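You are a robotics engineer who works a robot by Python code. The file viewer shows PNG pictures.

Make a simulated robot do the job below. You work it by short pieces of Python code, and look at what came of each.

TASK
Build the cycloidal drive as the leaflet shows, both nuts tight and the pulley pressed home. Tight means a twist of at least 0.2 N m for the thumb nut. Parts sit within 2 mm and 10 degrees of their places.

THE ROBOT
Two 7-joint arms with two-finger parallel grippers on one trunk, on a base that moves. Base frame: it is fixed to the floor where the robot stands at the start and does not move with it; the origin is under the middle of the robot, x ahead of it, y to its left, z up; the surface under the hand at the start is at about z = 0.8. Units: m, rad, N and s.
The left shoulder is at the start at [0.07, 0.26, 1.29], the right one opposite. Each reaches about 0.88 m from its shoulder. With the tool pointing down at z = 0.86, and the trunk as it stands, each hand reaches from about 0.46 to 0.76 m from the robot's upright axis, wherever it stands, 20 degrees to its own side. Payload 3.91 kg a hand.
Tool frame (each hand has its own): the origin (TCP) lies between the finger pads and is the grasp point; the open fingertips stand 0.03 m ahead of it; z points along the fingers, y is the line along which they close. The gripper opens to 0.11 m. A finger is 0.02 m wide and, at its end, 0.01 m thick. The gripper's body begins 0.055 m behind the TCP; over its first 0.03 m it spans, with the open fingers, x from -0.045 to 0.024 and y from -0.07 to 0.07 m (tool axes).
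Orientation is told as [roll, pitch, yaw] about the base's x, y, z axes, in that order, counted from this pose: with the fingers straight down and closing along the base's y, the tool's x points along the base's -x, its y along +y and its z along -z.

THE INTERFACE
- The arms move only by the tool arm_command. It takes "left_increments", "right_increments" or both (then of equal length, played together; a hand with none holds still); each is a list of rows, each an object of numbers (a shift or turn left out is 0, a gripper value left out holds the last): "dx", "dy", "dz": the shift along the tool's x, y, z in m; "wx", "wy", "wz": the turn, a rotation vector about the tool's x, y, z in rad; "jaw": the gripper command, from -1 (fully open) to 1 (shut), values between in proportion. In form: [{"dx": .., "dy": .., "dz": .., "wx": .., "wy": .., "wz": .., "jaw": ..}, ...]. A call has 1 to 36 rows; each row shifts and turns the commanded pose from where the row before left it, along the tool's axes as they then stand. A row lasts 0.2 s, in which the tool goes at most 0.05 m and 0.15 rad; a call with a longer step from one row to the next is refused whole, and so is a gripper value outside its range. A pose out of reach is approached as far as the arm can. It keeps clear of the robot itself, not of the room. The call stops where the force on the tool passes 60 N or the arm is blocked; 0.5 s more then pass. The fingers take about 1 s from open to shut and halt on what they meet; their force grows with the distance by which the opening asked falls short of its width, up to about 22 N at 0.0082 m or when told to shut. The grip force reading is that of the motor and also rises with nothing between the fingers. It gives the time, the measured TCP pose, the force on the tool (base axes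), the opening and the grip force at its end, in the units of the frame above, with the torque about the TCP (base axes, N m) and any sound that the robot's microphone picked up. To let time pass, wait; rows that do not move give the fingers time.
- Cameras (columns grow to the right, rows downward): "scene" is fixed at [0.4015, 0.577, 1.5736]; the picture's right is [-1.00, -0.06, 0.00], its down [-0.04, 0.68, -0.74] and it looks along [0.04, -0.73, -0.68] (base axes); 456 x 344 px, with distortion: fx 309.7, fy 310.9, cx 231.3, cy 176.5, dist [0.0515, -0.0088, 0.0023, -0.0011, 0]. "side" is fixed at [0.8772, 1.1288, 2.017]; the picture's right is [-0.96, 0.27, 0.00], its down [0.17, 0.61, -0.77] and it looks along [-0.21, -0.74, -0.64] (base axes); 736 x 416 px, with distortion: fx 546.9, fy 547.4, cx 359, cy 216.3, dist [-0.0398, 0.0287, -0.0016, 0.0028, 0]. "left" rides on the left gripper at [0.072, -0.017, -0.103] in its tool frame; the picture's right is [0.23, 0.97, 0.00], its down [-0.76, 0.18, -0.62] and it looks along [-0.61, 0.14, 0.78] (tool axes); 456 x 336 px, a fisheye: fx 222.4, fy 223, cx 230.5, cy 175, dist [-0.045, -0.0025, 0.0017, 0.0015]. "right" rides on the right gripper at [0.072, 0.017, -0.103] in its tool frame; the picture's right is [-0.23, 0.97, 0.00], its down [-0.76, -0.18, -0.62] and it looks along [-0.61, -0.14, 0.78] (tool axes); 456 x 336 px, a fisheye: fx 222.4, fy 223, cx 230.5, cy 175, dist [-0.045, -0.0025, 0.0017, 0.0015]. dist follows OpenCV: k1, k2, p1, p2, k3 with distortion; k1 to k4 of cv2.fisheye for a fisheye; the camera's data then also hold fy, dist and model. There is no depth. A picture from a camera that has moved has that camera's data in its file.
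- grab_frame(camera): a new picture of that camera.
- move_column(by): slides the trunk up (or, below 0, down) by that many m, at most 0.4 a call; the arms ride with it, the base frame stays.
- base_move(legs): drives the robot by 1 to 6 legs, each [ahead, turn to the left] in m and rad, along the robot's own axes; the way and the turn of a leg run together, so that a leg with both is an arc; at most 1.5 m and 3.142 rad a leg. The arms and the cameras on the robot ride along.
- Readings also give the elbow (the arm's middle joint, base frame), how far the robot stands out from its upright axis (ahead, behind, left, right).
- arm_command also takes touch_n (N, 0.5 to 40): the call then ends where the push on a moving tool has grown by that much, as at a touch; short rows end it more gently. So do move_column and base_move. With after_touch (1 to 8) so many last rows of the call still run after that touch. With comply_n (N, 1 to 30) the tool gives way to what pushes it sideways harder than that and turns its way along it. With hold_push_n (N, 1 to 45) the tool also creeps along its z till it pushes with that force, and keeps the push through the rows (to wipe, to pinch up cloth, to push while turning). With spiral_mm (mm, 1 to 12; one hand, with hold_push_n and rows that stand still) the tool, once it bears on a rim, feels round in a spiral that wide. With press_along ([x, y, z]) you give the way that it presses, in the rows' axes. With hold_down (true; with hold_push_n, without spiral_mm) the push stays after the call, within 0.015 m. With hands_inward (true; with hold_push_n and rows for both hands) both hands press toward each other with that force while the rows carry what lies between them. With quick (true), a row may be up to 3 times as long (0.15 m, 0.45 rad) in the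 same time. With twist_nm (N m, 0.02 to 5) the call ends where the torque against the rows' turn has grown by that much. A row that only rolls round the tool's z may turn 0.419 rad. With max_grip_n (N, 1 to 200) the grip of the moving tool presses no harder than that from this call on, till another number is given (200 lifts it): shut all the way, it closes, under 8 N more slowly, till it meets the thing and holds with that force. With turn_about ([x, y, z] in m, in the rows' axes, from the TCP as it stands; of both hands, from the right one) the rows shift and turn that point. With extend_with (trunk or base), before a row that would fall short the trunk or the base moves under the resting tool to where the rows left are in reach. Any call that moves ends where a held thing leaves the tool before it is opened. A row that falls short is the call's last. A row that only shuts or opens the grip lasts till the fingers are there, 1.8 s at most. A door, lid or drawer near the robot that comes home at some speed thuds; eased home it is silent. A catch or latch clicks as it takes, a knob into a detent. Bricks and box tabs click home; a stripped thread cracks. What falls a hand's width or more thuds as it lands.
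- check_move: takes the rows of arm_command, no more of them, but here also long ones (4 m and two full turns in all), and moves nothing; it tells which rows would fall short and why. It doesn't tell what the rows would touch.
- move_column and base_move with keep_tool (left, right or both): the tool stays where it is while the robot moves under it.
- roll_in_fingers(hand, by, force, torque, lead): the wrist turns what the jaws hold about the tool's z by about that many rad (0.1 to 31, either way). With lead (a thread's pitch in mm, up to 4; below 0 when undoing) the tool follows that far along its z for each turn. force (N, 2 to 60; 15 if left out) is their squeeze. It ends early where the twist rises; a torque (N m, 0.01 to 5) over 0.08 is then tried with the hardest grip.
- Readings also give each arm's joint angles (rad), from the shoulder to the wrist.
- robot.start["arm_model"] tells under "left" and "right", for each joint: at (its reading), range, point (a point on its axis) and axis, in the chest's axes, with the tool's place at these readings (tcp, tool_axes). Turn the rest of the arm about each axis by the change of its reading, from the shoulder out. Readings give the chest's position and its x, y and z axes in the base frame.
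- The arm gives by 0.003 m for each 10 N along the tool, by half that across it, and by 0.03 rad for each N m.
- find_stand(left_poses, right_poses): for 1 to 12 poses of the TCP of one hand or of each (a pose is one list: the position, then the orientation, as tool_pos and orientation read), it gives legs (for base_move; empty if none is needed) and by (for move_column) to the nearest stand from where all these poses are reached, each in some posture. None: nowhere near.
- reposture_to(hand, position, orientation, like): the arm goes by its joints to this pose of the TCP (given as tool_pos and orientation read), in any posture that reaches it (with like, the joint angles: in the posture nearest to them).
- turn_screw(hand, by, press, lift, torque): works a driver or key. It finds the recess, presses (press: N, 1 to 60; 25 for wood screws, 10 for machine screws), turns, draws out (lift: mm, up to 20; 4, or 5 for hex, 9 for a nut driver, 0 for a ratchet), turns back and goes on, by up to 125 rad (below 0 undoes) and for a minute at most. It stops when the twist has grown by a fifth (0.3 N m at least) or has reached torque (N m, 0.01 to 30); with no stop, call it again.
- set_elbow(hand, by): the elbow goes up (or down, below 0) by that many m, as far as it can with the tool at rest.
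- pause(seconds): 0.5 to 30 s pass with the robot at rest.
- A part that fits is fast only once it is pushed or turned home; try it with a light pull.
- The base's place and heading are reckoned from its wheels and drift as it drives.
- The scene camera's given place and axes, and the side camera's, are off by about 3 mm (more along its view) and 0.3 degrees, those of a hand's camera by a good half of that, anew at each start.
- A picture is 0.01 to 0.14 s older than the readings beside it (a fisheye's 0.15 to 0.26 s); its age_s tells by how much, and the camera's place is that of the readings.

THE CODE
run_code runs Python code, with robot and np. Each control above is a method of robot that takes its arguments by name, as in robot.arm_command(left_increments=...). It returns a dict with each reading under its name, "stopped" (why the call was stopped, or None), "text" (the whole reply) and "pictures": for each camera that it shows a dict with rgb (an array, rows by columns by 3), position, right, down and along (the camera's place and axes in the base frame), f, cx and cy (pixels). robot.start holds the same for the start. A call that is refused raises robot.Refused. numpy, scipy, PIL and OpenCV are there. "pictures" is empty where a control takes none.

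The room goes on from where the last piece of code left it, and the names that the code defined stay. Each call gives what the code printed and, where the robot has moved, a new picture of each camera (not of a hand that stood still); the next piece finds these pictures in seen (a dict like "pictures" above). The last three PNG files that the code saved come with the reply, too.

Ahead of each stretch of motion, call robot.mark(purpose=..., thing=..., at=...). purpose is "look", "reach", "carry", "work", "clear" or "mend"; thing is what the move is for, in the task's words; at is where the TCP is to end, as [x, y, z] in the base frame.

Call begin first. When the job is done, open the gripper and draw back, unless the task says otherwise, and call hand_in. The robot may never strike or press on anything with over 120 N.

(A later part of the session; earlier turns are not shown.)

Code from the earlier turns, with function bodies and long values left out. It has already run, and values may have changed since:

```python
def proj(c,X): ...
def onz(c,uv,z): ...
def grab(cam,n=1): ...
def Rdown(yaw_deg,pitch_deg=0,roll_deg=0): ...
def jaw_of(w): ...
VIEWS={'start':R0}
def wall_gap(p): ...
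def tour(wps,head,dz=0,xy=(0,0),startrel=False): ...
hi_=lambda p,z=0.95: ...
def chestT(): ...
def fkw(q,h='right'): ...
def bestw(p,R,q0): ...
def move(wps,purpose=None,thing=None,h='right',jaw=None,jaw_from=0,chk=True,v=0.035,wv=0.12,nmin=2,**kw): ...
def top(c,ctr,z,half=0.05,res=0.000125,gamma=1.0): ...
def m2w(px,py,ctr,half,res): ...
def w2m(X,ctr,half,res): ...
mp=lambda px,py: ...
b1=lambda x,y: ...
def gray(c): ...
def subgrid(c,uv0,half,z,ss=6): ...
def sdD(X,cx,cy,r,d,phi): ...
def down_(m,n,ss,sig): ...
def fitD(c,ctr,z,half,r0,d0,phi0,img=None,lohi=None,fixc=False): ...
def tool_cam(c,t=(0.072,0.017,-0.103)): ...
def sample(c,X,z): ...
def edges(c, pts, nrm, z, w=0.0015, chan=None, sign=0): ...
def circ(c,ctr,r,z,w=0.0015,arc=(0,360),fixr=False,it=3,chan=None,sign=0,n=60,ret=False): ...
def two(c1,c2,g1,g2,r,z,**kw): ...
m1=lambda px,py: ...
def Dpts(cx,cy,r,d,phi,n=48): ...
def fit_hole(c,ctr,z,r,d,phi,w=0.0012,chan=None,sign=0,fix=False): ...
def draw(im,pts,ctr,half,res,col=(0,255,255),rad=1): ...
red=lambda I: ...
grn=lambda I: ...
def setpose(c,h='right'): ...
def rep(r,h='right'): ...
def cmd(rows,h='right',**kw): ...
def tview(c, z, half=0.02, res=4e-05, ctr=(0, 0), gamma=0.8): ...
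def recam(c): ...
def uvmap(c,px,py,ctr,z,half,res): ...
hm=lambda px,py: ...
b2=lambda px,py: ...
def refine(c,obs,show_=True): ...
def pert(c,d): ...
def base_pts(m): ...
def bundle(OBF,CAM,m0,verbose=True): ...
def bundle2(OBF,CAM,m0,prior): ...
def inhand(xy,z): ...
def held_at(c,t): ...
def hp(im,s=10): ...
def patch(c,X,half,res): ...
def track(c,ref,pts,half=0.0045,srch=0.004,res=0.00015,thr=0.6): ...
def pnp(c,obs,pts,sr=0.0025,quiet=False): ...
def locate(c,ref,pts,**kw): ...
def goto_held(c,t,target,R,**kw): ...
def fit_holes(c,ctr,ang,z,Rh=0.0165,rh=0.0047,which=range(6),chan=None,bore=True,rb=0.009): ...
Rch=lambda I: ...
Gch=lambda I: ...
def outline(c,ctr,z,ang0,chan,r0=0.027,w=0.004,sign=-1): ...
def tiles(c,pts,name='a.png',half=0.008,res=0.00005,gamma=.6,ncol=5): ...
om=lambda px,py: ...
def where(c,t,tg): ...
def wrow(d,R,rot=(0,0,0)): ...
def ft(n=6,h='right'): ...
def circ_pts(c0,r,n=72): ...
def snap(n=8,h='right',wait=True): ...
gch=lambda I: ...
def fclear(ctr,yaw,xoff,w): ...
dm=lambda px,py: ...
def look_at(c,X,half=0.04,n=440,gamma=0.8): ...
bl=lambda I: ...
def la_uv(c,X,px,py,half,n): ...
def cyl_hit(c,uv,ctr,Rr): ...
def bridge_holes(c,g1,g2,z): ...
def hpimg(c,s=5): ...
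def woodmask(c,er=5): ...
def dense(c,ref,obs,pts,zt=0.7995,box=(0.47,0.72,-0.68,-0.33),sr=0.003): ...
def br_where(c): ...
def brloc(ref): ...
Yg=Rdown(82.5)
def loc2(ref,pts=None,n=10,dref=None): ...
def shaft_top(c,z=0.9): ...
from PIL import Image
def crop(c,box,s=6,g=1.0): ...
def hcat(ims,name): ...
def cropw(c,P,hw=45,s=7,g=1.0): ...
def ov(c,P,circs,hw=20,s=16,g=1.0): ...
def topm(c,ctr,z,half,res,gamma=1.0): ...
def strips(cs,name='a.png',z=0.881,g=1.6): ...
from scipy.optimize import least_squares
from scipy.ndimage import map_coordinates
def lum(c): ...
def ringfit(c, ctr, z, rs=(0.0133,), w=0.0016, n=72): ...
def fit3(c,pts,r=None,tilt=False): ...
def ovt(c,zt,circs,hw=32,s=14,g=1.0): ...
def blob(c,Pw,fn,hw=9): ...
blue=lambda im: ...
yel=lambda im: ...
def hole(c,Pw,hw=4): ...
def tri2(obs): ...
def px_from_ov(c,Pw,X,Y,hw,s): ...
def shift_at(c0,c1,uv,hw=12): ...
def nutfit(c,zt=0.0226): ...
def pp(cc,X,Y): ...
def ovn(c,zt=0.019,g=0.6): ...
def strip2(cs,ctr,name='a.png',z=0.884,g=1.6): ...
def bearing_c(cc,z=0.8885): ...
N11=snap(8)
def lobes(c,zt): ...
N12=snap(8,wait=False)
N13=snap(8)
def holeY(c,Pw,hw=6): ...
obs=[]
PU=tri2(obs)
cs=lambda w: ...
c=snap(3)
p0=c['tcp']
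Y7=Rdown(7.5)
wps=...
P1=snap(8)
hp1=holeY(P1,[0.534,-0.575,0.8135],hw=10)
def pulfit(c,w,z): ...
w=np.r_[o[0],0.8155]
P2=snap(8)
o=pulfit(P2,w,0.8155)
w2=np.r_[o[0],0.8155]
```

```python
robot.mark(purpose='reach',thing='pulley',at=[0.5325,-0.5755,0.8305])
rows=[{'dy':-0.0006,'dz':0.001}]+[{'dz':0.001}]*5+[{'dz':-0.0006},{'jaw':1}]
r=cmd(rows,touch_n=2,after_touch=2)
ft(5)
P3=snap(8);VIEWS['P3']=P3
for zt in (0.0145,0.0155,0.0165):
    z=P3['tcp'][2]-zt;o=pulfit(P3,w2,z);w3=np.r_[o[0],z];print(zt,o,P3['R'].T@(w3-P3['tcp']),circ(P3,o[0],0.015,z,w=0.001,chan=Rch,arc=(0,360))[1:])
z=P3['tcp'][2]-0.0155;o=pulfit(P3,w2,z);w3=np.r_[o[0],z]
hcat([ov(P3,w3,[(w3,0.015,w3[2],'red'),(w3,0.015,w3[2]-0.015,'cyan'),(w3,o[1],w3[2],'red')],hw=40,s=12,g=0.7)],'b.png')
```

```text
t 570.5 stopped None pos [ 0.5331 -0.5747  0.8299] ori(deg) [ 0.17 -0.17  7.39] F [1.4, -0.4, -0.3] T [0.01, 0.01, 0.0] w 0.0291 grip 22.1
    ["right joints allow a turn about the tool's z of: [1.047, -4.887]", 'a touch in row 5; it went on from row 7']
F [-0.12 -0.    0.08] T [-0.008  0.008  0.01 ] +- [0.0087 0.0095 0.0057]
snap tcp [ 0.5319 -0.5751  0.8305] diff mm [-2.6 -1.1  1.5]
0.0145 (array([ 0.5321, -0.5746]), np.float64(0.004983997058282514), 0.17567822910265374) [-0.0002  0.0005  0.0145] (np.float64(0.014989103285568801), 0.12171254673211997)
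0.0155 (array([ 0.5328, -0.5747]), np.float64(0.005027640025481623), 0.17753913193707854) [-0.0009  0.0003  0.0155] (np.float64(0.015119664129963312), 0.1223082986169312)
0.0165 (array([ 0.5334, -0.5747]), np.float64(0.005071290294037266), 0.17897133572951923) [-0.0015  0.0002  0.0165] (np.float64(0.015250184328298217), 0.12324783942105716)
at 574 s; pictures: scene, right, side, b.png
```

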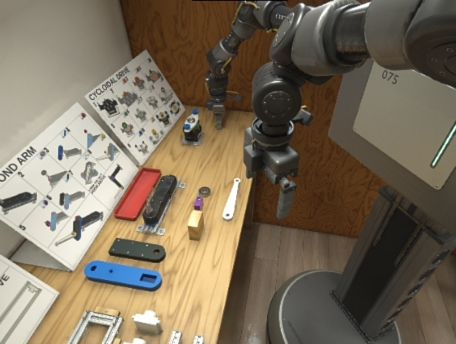

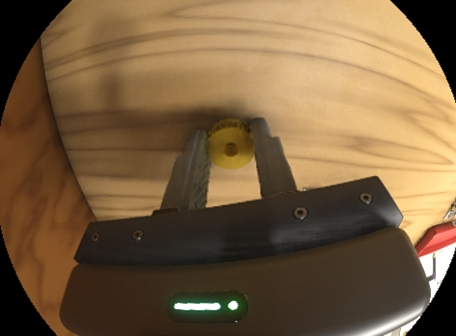

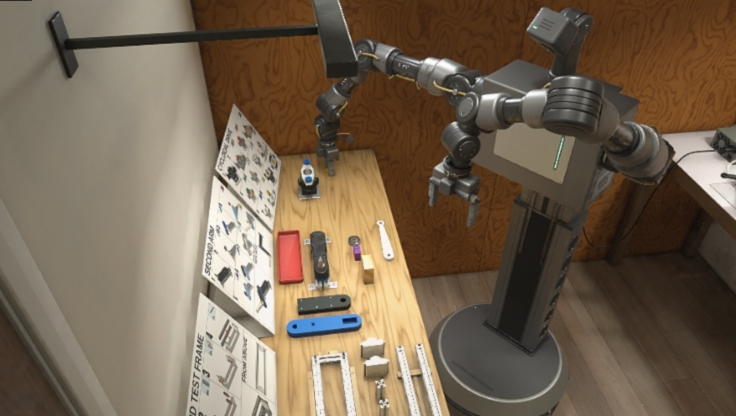

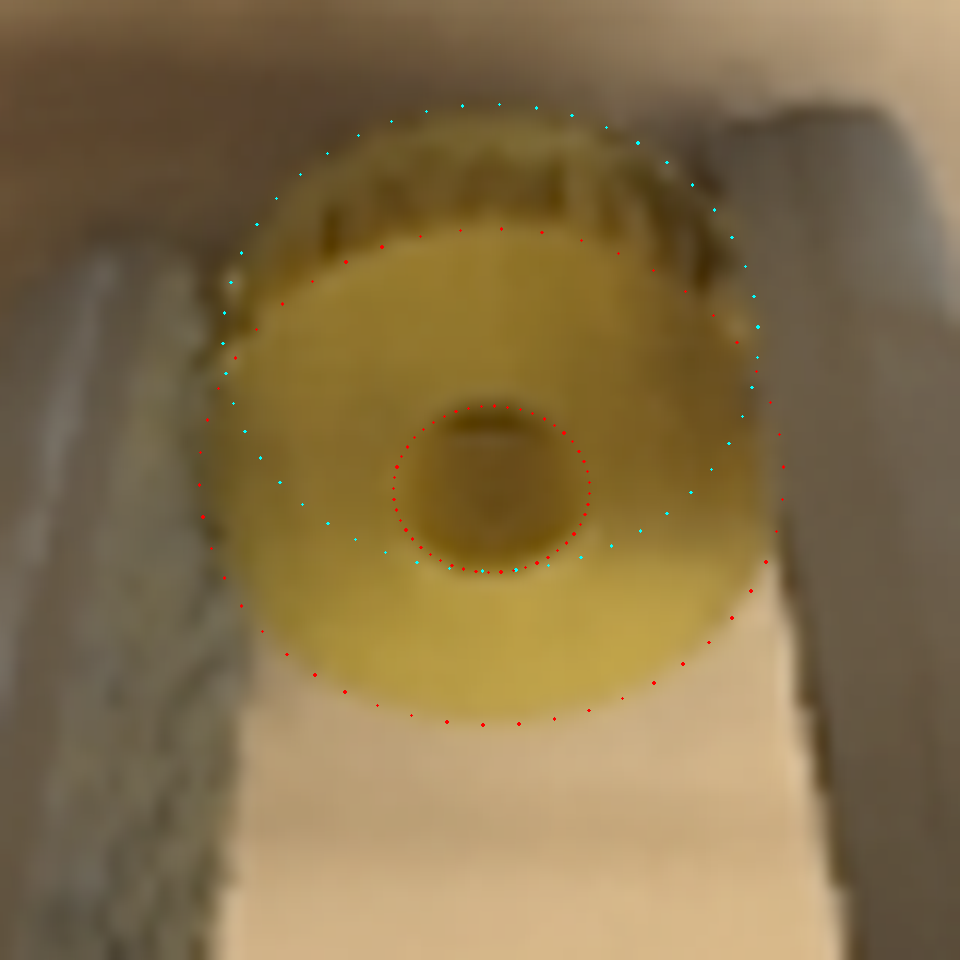

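```python
pu_t=np.array([-0.0016,0.0,0.031])
setpose(P3);p0=P3['tcp']
SH=np.array([0.6312,-0.4807])
tg=np.array([SH[0],SH[1],0.947])-Yg@pu_t
wps=[(np.array([p0[0],p0[1],0.885]),Y7),(np.array([0.545,-0.562,0.95]),Rdown(15)),(np.array([0.60,-0.51,0.976]),Rdown(62)),(tg,Yg)]
r=move(wps,'carry','pulley',v=0.035)
P4=snap(10);VIEWS['P4']=P4
print(held_at(P4,pu_t))
z=P4['tcp'][2]-0.0172;o=pulfit(P4,held_at(P4,pu_t),z);print(o,P4['R'].T@(np.r_[o[0],z]-P4['tcp']))
hcat([ov(P4,[SH[0],SH[1],0.90],[(SH,0.005,0.903,'red'),(SH,0.0133,0.8885,'cyan')],hw=60,s=8,g=1.0),ov(P4,[SH[0],SH[1],0.895],[(SH,0.005,0.903,'red'),(SH,0.0133,0.8885,'cyan')],hw=24,s=20,g=1.5)],'b.png')
```

```text
t 577.1 stopped None pos [ 0.6307 -0.4827  0.9768] ori(deg) [ 0.17 -0.06 82.68] F [-0.2, -0.6, 0.2] T [0.02, 0.03, -0.02] w 0.0291 grip 21.6
   err mm [-0.29 -0.41 -1.2 ] deg [0.08 0.16 0.18] q [-0.326, 1.855, -0.405, 1.445, -0.859, 0.356, 0.651]
    ["right joints allow a turn about the tool's z of: [2.443, -4.538]"]
snap tcp [ 0.6307 -0.4833  0.9767] diff mm [-0.6 -1.1 -0.6]
[ 0.6308 -0.4817  0.9457]
(array([ 0.6309, -0.4814]), np.float64(0.004968099946604285), 0.06689056134536919) [-0.0019  0.      0.0172]
at 578 s; pictures: scene, right, side, b.png
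```

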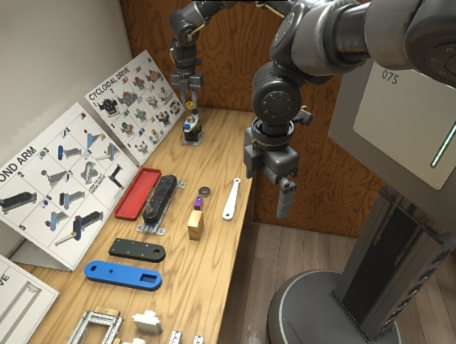

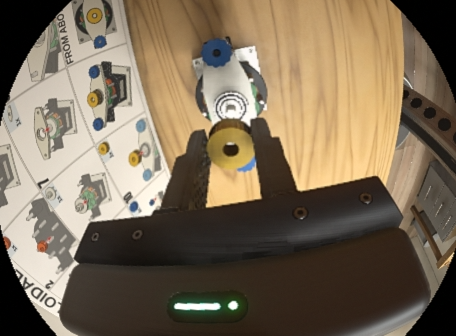

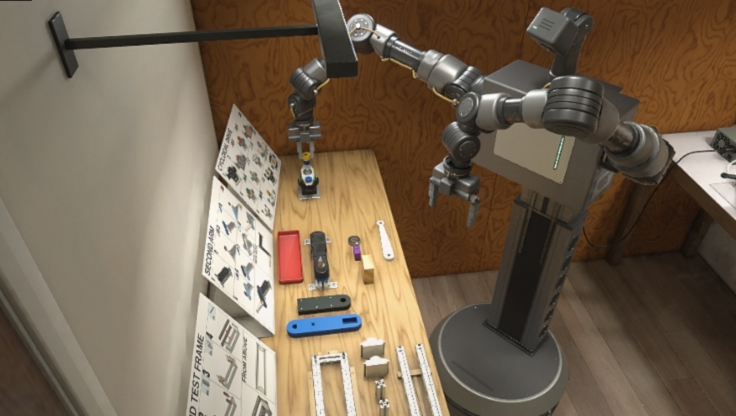

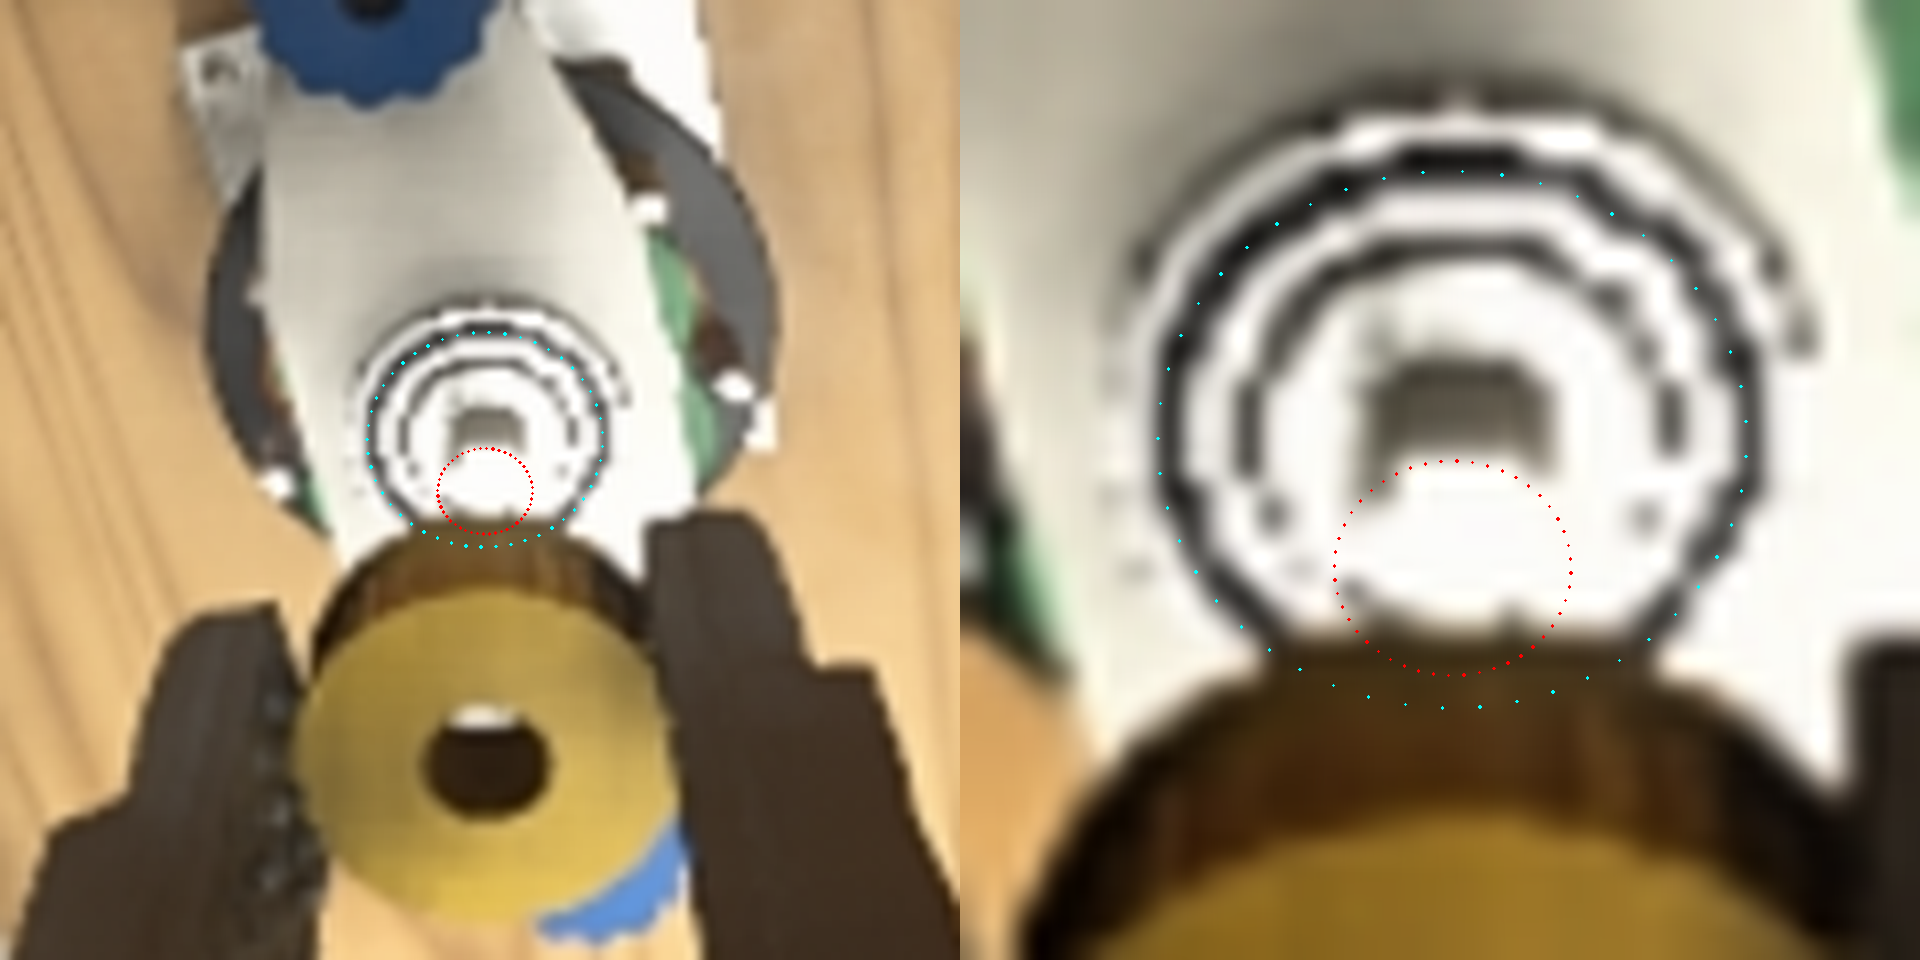

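```python
def ring_arc(cc,x0,z,arc=(-205,25)):
    x=np.array([x0[0],x0[1],z])
    for it in range(3):
        pts=ringfit(cc,x,z,w=0.0014,n=90)
        a=np.degrees(np.arctan2(pts[:,1]-x[1],pts[:,0]-x[0]));a=(a-arc[0])%360+arc[0];pts=pts[a<arc[1]]
        s=least_squares(lambda q:(np.hypot(pts[:,0]-q[0],pts[:,1]-q[1])-q[2])*1000,[x[0],x[1],0.0132],x_scale=1e-3,loss='soft_l1',f_scale=0.2)
        x=np.array([s.x[0],s.x[1],z])
    return x,s.x[2],np.sqrt(np.mean(s.fun**2))
def nutc(cc,x0,z=0.8975):
    Bn=lambda im:(im[...,2]-im[...,0])
    h_=hole(cc,[x0[0],x0[1],z],hw=6);return np.array(onz(cc,h_,z)).reshape(3)
def nutblob(cc,x0,z=0.8975):
    g=np.arange(-0.016,0.0161,0.0002);X,Y=np.meshgrid(g,g);x=np.array(x0[:2],float)
    im=np.asarray(cc['f32'],float);B=(im[...,2]-im[...,0])/(im.sum(2)+1)
    for it in range(3):
        q=np.array(proj(cc,np.c_[x[0]+X.ravel(),x[1]+Y.ravel(),np.full(X.size,z)]))
        v=map_coordinates(B,[q[:,1],q[:,0]],order=1);rr=np.hypot(X,Y).ravel()
        m=np.clip((v-0.06)/0.08,0,1);m[rr<0.007]=1;m[rr>0.0155]=0
        x=x+np.array([(m*X.ravel()).sum(),(m*Y.ravel()).sum()])/m.sum()
    return x,np.sqrt(m.sum()*0.0002**2/np.pi)
bc,br,be=ring_arc(P4,SH,0.8885);print(bc,br,be)
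nf4=nutblob(P4,(0.6235,-0.5355));print(nf4)
pu_t=np.array([-0.0018,0.0,0.031])
d=np.r_[bc[:2],0.9075]-held_at(P4,pu_t);print(d)
setpose(P4)
r=move([(P4['tcp']+np.array([d[0],d[1],-0.018]),Yg),(P4['tcp']+d,Yg)],'carry','pulley',v=0.018)
P5=snap(10);VIEWS['P5']=P5
nf5=nutblob(P5,(0.6235,-0.5355));print(nf5)
tgt=bc[:2]+nf5[0]-nf4[0];print('shaft',tgt,'pulley',held_at(P5,pu_t))
hcat([ov(P5,[0.628,-0.505,0.895],[(tgt,0.005,0.903,'red'),(tgt,0.016,0.8885,'cyan'),(nf5[0],0.0126,0.8975,'yellow')],hw=66,s=7,g=1.0)],'b.png')
```

```text
[ 0.6307 -0.4811  0.8885] 0.013098945816064645 0.11893875508972679
(array([ 0.6228, -0.5346]), np.float64(0.011727004326637473))
[-0.0001  0.0003 -0.0382]
t 578.9 stopped None pos [ 0.6315 -0.4824  0.9378] ori(deg) [-0.29  0.23 82.62] F [-1.1, -0.1, 0.3] T [0.05, -0.01, 0.01] w 0.0291 grip 21.8
   err mm [ 0.93  0.62 -0.7 ] deg [-0.26 -0.25  0.12] q [-0.506, 1.798, -0.267, 1.417, -0.813, 0.298, 0.654]
    ["right joints allow a turn about the tool's z of: [2.618, -4.363]"]
snap tcp [ 0.631  -0.482   0.9387] diff mm [-0.8  0.6  1.6]
(array([ 0.6232, -0.5352]), np.float64(0.011912742533730253))
shaft [ 0.6311 -0.4817] pulley [ 0.6314 -0.4803  0.9077]
at 579 s; pictures: scene, right, side, b.png
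```

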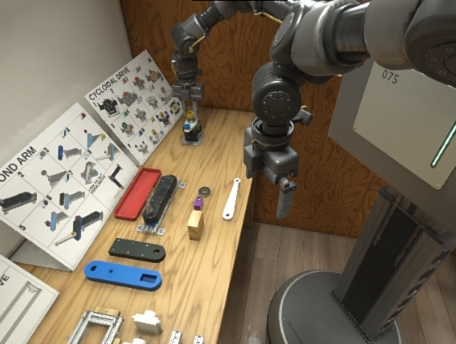

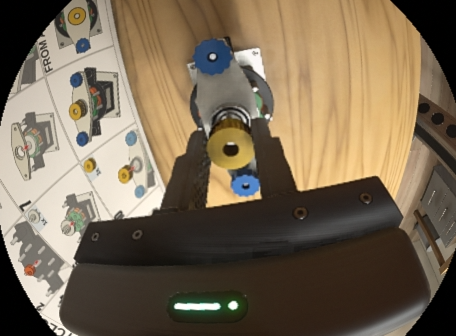

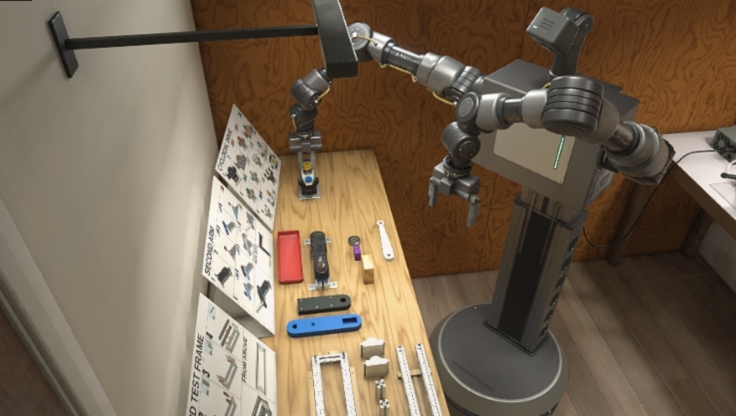

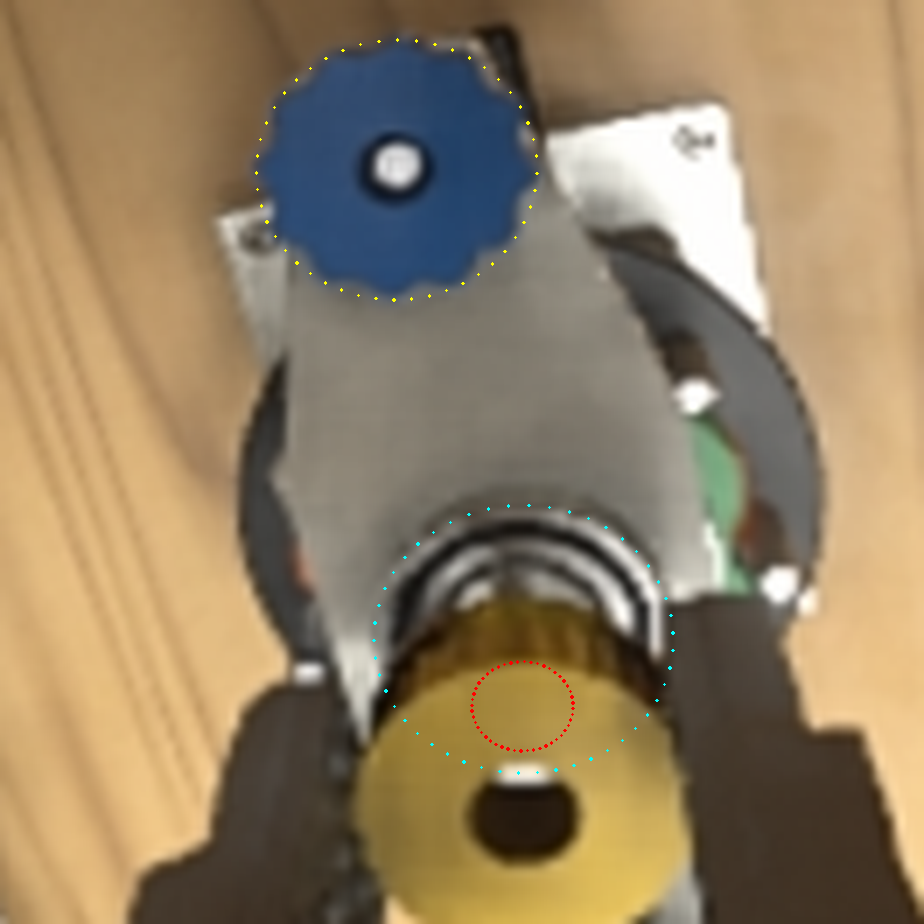

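```python
print(ring_arc(P5,tgt,0.8885,arc=(-150,-45)))
hcat([ov(P5,[0.638,-0.426,0.8975],[((0.6385,-0.4262),0.0126,0.8975,'yellow'),((0.6385,-0.4262),0.0033,0.8975,'red')],hw=20,s=22,g=1.0),ov(P5,[0.630,-0.49,0.8885],[(tgt,0.0131,0.8885,'cyan')],hw=26,s=17,g=1.0)],'b.png')
for z in (0.8965,0.8975,0.8985,0.8995):
    nn=nutblob(P5,(0.6385,-0.4262),z);ff=nutblob(P5,(0.6235,-0.5355),z);print(z,nn,ff,np.linalg.norm(nn[0]-ff[0]),(nn[0]+ff[0])/2)
# bearing against the nuts in a view from the other side
b13=ring_arc(N13,SH,0.8885,arc=(-180,180));print(b13)
```

```text
(array([ 0.6312, -0.4821,  0.8885]), np.float64(0.012942676180744763), np.float64(0.0763242362629236))
0.8965 (array([ 0.6371, -0.4295]), np.float64(0.012918329519036455)) (array([ 0.6233, -0.5351]), np.float64(0.011996455012003394)) 0.10648538107868774 [ 0.6302 -0.4823]
0.8975 (array([ 0.6369, -0.4303]), np.float64(0.012829776898750304)) (array([ 0.6232, -0.5352]), np.float64(0.011912742533730253)) 0.10573826137348723 [ 0.63   -0.4827]
0.8985 (array([ 0.6367, -0.4311]), np.float64(0.0127399679571463)) (array([ 0.6231, -0.5352]), np.float64(0.011828739001399677)) 0.1049906814367935 [ 0.6299 -0.4832]
0.8995 (array([ 0.6364, -0.432 ]), np.float64(0.012650927929890633)) (array([ 0.6229, -0.5353]), np.float64(0.011744996320181826)) 0.10424375772735141 [ 0.6297 -0.4837]
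(array([ 0.6321, -0.4813,  0.8885]), np.float64(0.013128363659201888), np.float64(0.28446218550607405))
at 579 s; pictures: b.png
```

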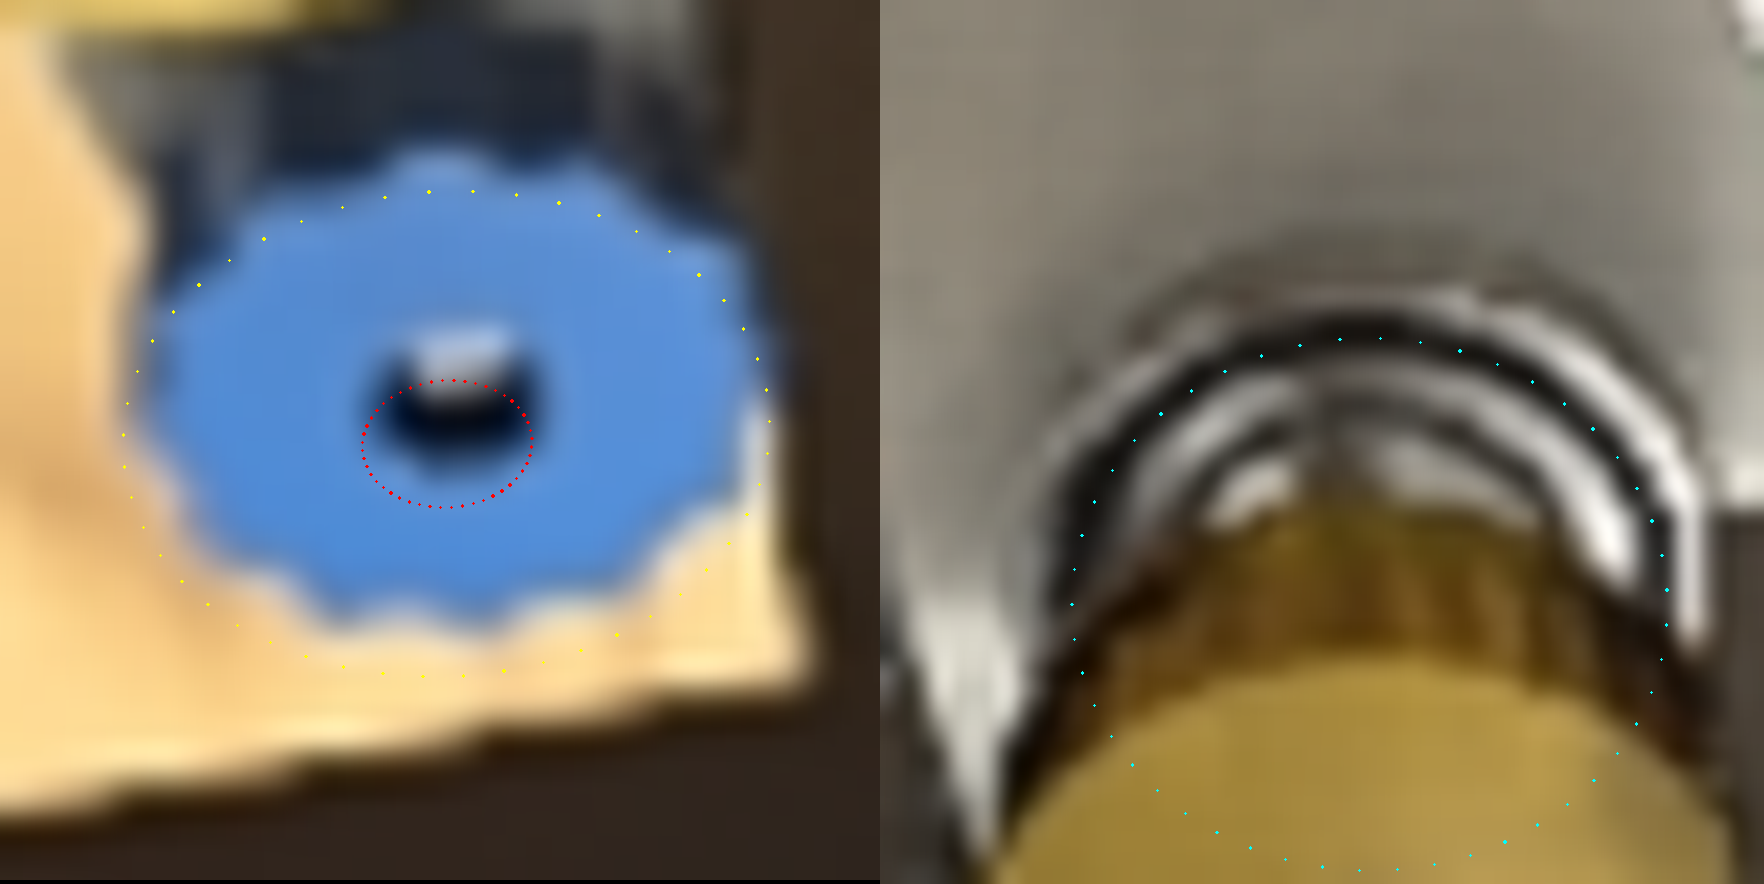

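```python
R=P5['R']
robot.mark(purpose='carry',thing='pulley',at=[0.6313,-0.483,0.925])
rows=[wrow(np.array([-0.0002,-0.0007,-0.001]),R,(0.25,0.2,0))]+[wrow(np.array([0,0,-0.0012]),R) for i in range(13)]
rows[0]=wrow(np.array([-0.0002,-0.0007,-0.001]),R)
r=cmd(rows,touch_n=4)
ft(6)
P6=snap(10);VIEWS['P6']=P6
nf6=nutblob(P6,(0.6235,-0.5355));print(nf6, 'shaft',nf6[0]+np.array([0.0078,0.0543]),'pulley',held_at(P6,pu_t))
hcat([crop(P5,(185,85,280,205),7),crop(P6,(185,85,280,205),7)],'b.png')
```

```text
t 582.7 stopped None pos [ 0.6312 -0.4837  0.9248] ori(deg) [-0.29  0.23 82.62] F [-0.9, -0.4, 0.8] T [0.03, 0.03, 0.01] w 0.0291 grip 21.6
    ["right joints allow a turn about the tool's z of: [2.443, -4.363]"]
F [-0.3333  0.4667  0.4   ] T [-0.0017  0.      0.0183] +- [0.0114 0.0085 0.0037]
snap tcp [ 0.6319 -0.484   0.9241] diff mm [ 1.1 -0.5 -1.4]
(array([ 0.624 , -0.5349]), np.float64(0.011981499582514276)) shaft [ 0.6318 -0.4806] pulley [ 0.6322 -0.4824  0.8931]
at 587 s; pictures: scene, right, side, b.png
```

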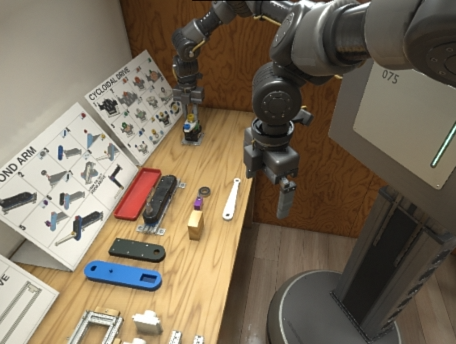

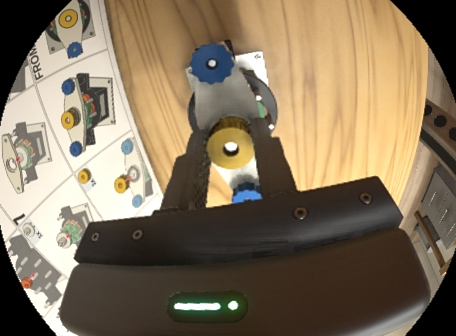

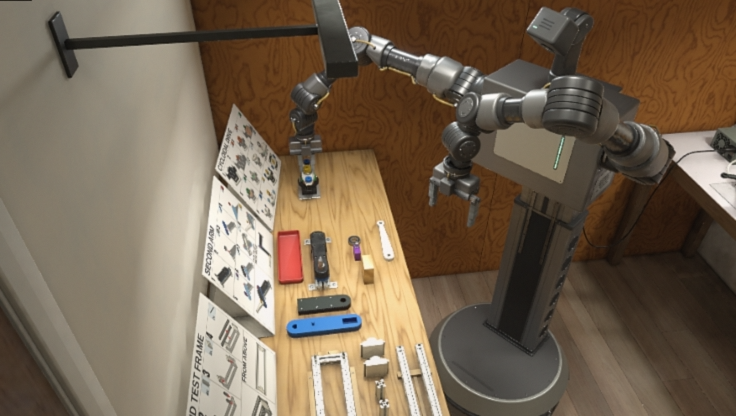

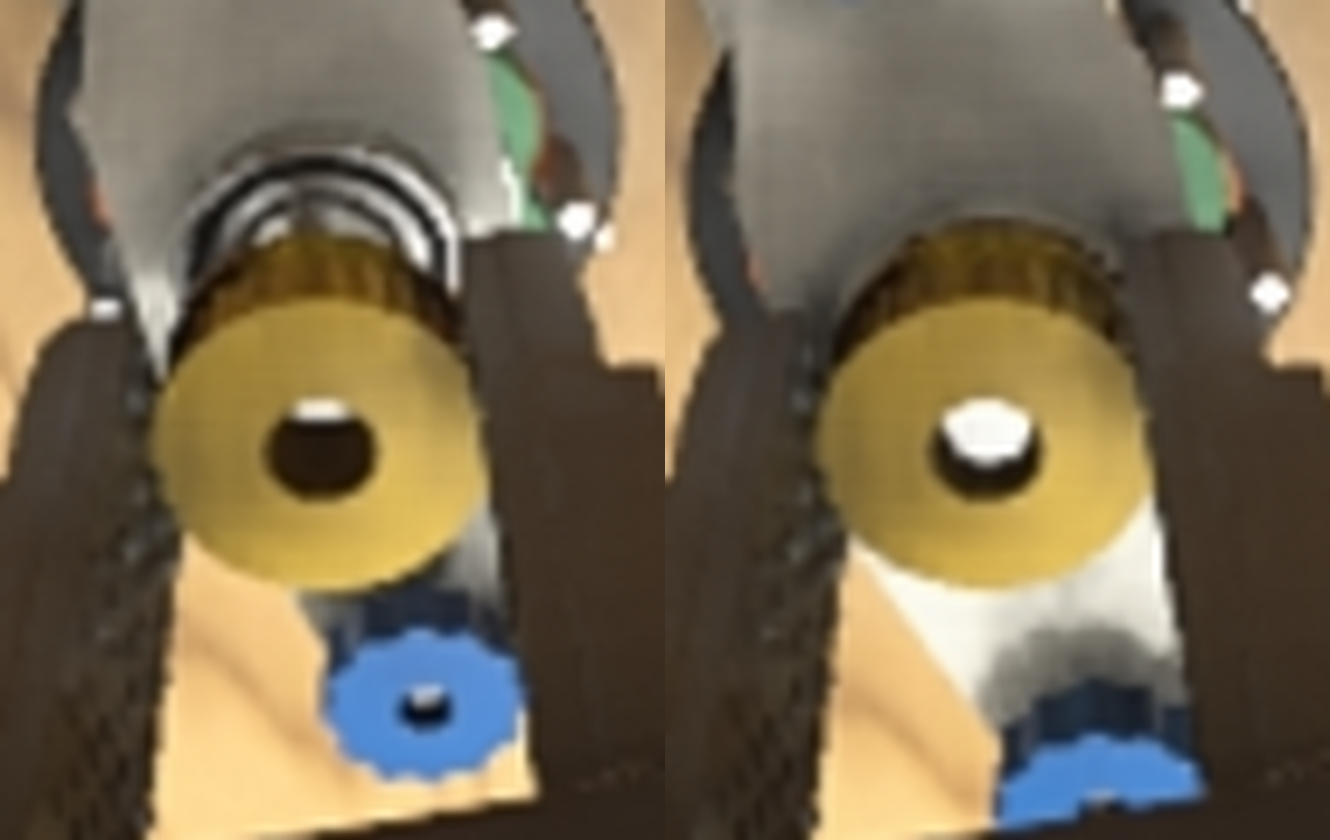

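```python
robot.mark(purpose='work',thing='pulley',at=[0.6312,-0.4835,0.921])
r=cmd([{'dz':0.0}]*10,hold_push_n=16)
t_=r['text'];print(t_[t_.find('right_tool_pos'):][:900])
P7=snap(10);VIEWS['P7']=P7
def pulley_in_hand(cc,zt=0.0172):
    z=cc['tcp'][2]-zt;w=held_at(cc,pu_t);o=circ(cc,w[:2],0.0152,z,w=0.0012,chan=bl,arc=(50,130));return cc['R'].T@(np.r_[o[0],z]-cc['tcp']),o[1:]
hcat([crop(P6,(185,85,280,205),7),crop(P7,(185,85,280,205),7)],'b.png')
print('pulley px shift',shift_at(P6,P7,(231,166),6),'near nut',shift_at(P6,P7,(243,190),6),'far nut',shift_at(P6,P7,(212,63),10))
```

```text
t 589.4 stopped None pos [ 0.6316 -0.4836  0.9227] ori(deg) [-0.4   0.46 82.74] F [-2.4, -3.1, 16.5] T [-0.02, 0.12, 0.01] w 0.0291 grip 22.0
    ['right_mean force: [-1.87, -2.39, 13.95]', "right joints allow a turn about the tool's z of: [2.443, -4.363]", 'heard: snap']
right_tool_pos: [0.6316, -0.4836, 0.9227]
right_orientation: [-0.007, 0.008, 1.444]
right_ft_force: [-2.4, -3.1, 16.5]
right_mean force: [-1.87, -2.39, 13.95]
right_torque: [-0.02, 0.12, 0.01]
right_width: 0.0291
right_finger_force: 22.0
right_joint angles: [-0.681, 1.784, -0.136, 1.374, -0.777, 0.298, 0.651]
right_elbow: [0.4414, -0.4718, 1.3322]
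right joints allow a turn about the tool's z of: [2.443, -4.363]
trunk travel left (down, up): [-0.803, 0.137]
robot x, y, heading: [0.0001, 0.0, 0.531]
stands out: [0.44, 0.284, 0.328, 0.805]
chest position: [-0.0018, 0.0011, 1.2936]
chest axes: [[0.8637, 0.5039, 0.0014], [-0.5039, 0.8637, -0.0018], [-0.0021, 0.0009, 1.0]]
heard: snap
snap tcp [ 0.6316 -0.483   0.9231] diff mm [-0.2  1.2  0.9]
pulley px shift [0.6057 0.3054] near nut [-0.0194  0.7969] far nut [-0.2261 -0.8343]
at 590 s; pictures: scene, side, b.png
```

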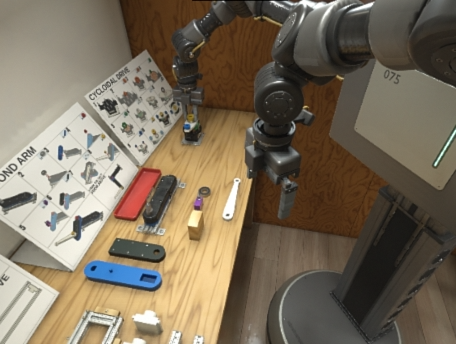

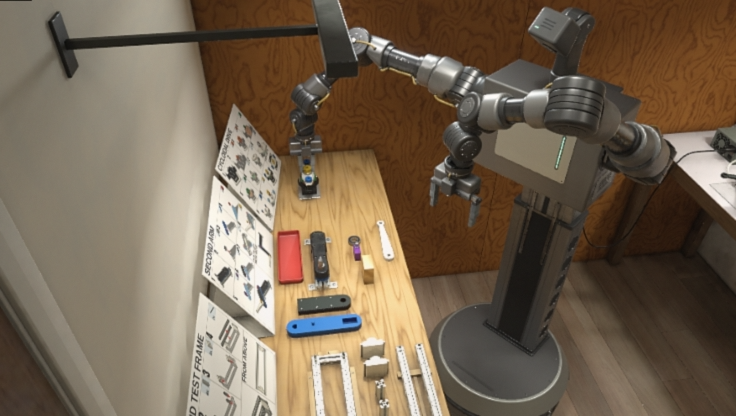

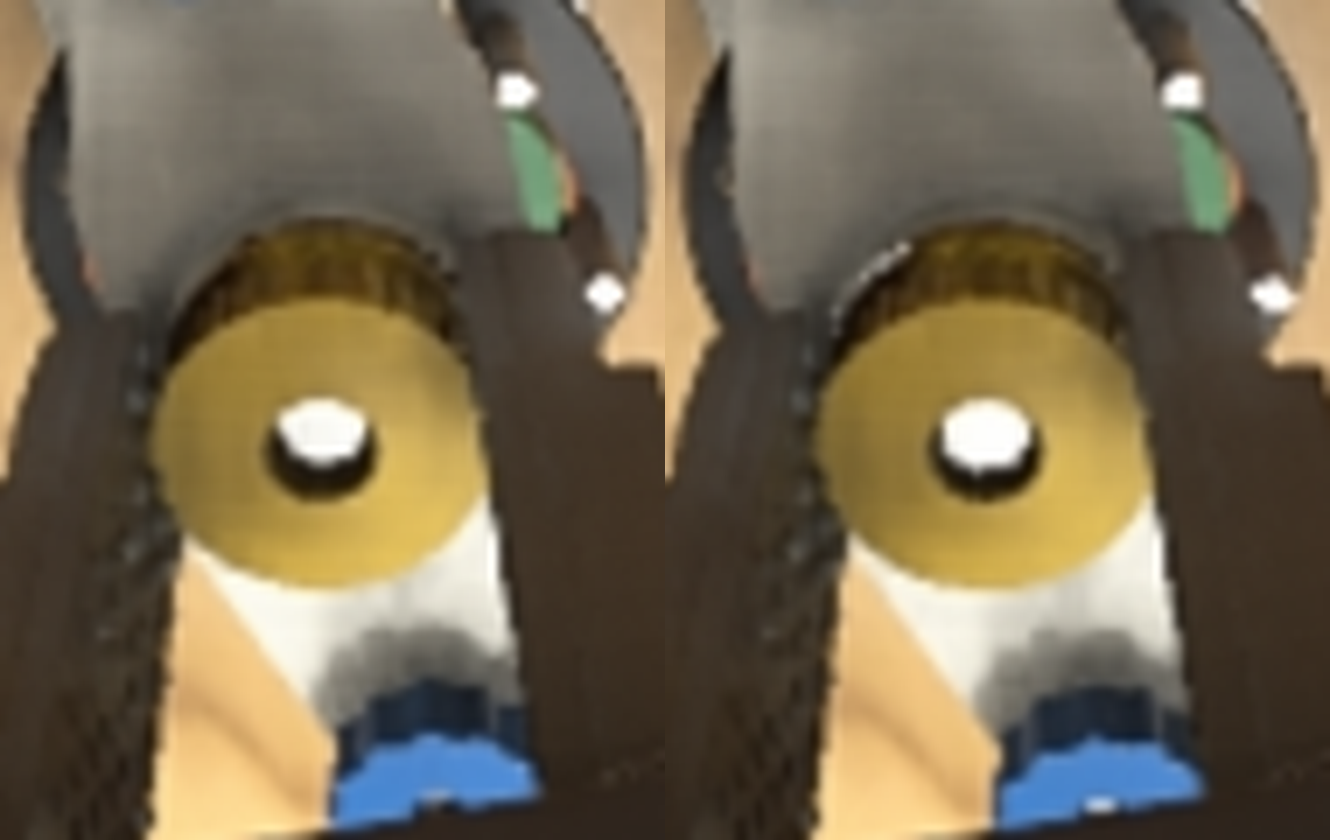

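```python
robot.mark(purpose='work',thing='pulley',at=[0.6312,-0.4835,0.925])
r=cmd([{'dz':-0.001}]*4+[{'dz':0.0}]*2)
r=cmd([{'dz':-0.0008}]*9,touch_n=5)
t_=r['text'];print(t_[t_.find('right_tool_pos'):][:300])
P8=snap(8);VIEWS['P8']=P8
hcat([crop(P7,(185,85,280,205),7),crop(P8,(185,85,280,205),7)],'b.png')
```

```text
t 591.2 stopped None pos [ 0.6316 -0.4837  0.9227] ori(deg) [-0.52  0.11 82.68] F [0.3, 1.2, 9.6] T [0.05, 0.01, -0.01] w 0.0291 grip 21.8
    ['right_mean force: [-0.02, 0.62, 8.7]', "right joints allow a turn about the tool's z of: [2.443, -4.363]"]
t 593.4 stopped stopped in row 9 (right hand): the force on the tool changed by as much as was asked; the commanded pose now lies on the row's line, as far along as the tool got pos [ 0.6305 -0.4828  0.9234] ori(deg) [-0.23  0.11 82.56] F [-1.4, 1.6, -2.2] T [0.13, 0.02, -0.02] w 0.0291 grip 21.7
    ["right joints allow a turn about the tool's z of: [2.443, -4.363]", "stopped in row 9 (right hand): the force on the tool changed by as much as was asked; the commanded pose now lies on the row's line, as far along as the tool got"]
right_tool_pos: [0.6305, -0.4828, 0.9234]
right_orientation: [-0.004, 0.002, 1.441]
right_ft_force: [-1.4, 1.6, -2.2]
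right_torque: [0.13, 0.02, -0.02]
right_width: 0.0291
right_finger_force: 21.7
right_joint angles: [-0.621, 1.777, -0.176, 1.384, -0.792, 0.295, 0.644]
right_elbow: [0.4369, -0.4738,
snap tcp [ 0.6312 -0.4837  0.924 ] diff mm [ 1.4 -1.8  1.2]
at 594 s; pictures: scene, side, b.png
```

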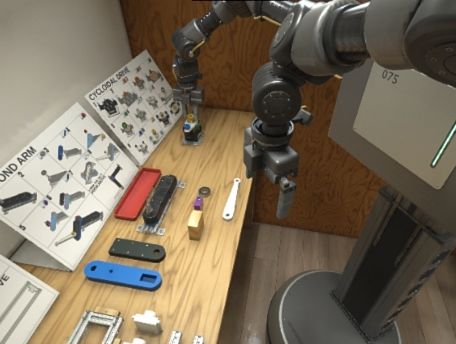

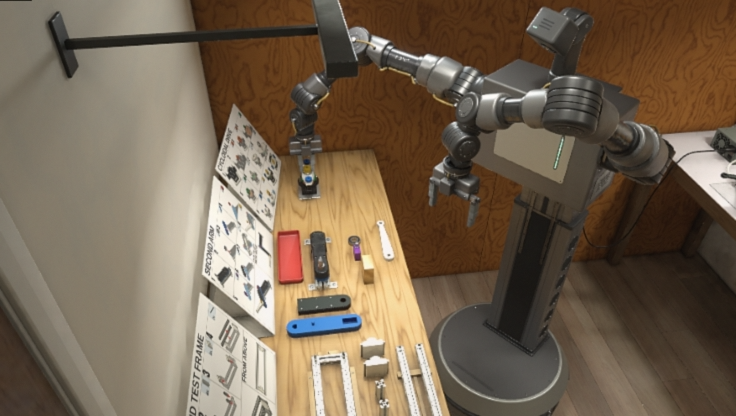

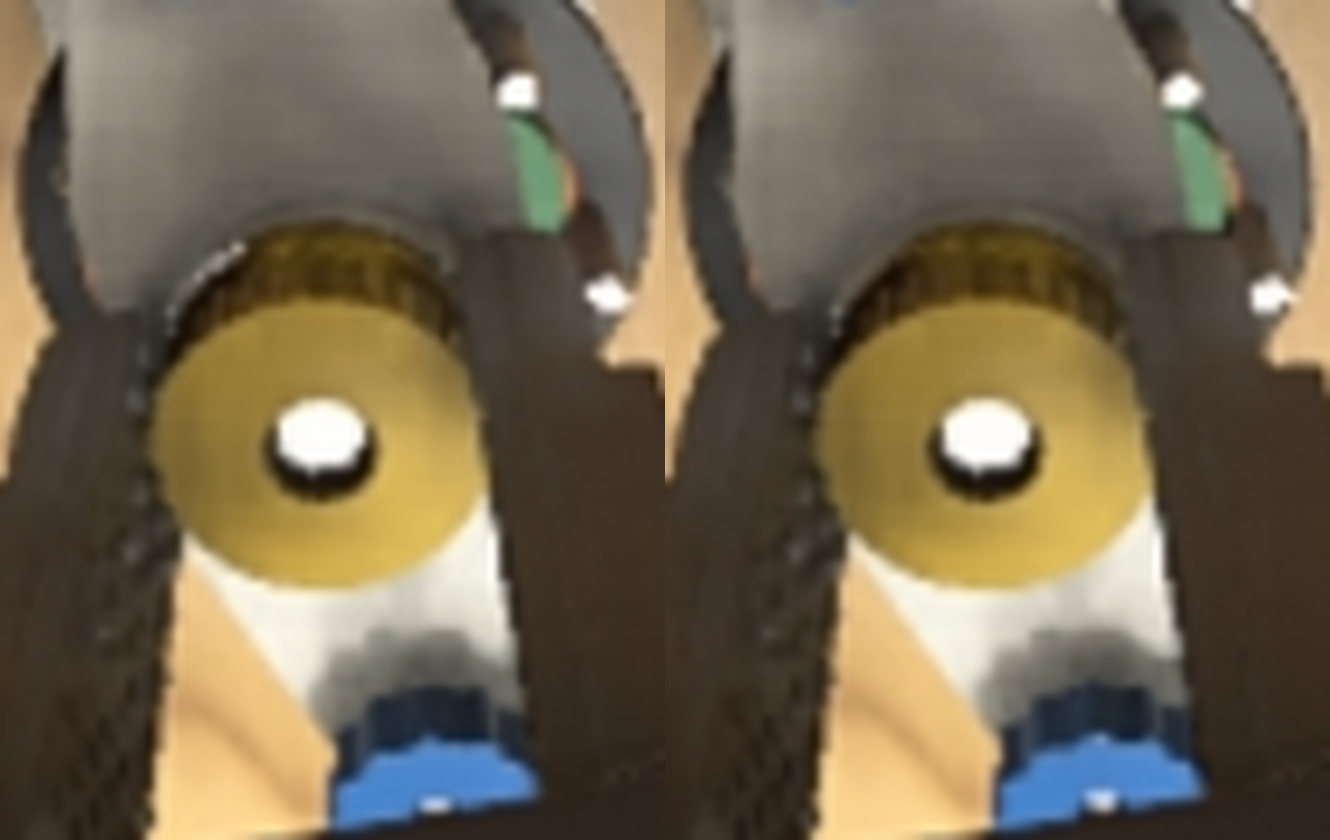

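```python
robot.mark(purpose='clear',thing='pulley',at=[0.6308,-0.483,0.923])
r=cmd([{'dz':0.0012},{'jaw':jaw_of(0.05)}])
c=snap(3);setpose(c);p0=c['tcp']
r=move([(np.array([p0[0],p0[1],0.962]),Yg),(np.array([0.60,-0.487,0.995]),Yg),(np.array([0.565,-0.49,1.005]),Yg)],'clear','pulley',jaw=-1,v=0.03)
Z1=snap(12);VIEWS['Z1']=Z1
Image.fromarray(np.clip(Z1['rgb'],0,255).astype(np.uint8)).resize((1368,1008),Image.BICUBIC).save('cur.png')
S1=grab('scene',8);S2=grab('side',8)
hcat([ov(Z1,[0.63,-0.48,0.87],[],hw=70,s=7),ov(S1,[0.63,-0.48,0.86],[],hw=25,s=12),ov(S2,[0.63,-0.48,0.86],[],hw=25,s=12)],'b.png')
```

```text
t 594.6 stopped None pos [ 0.6324 -0.4839  0.9231] ori(deg) [-0.23  0.11 82.56] F [1.1, -0.3, 0.7] T [0.01, 0.02, 0.0] w 0.0498 grip 0.0
    ["right joints allow a turn about the tool's z of: [2.443, -4.363]"]
snap tcp [ 0.6317 -0.4835  0.9231] diff mm [-0.8  0.6  0.1]
t 597.2 stopped None pos [ 0.5655 -0.4908  1.0047] ori(deg) [-0.23  0.11 82.56] F [-0.5, -0.3, -0.3] T [0.02, -0.04, -0.01] w 0.1099 grip 0.0
   err mm [ 0.5 -0.8 -0.3] deg [-0.14 -0.21  0.06] q [0.072, 1.993, -0.895, 1.731, -0.709, 0.297, 0.742]
    ["right joints allow a turn about the tool's z of: [2.443, -4.189]"]
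snap tcp [ 0.5645 -0.4912  1.0048] diff mm [-2.1 -0.7  0.3]
at 598 s; pictures: scene, right, side, cur.png
```

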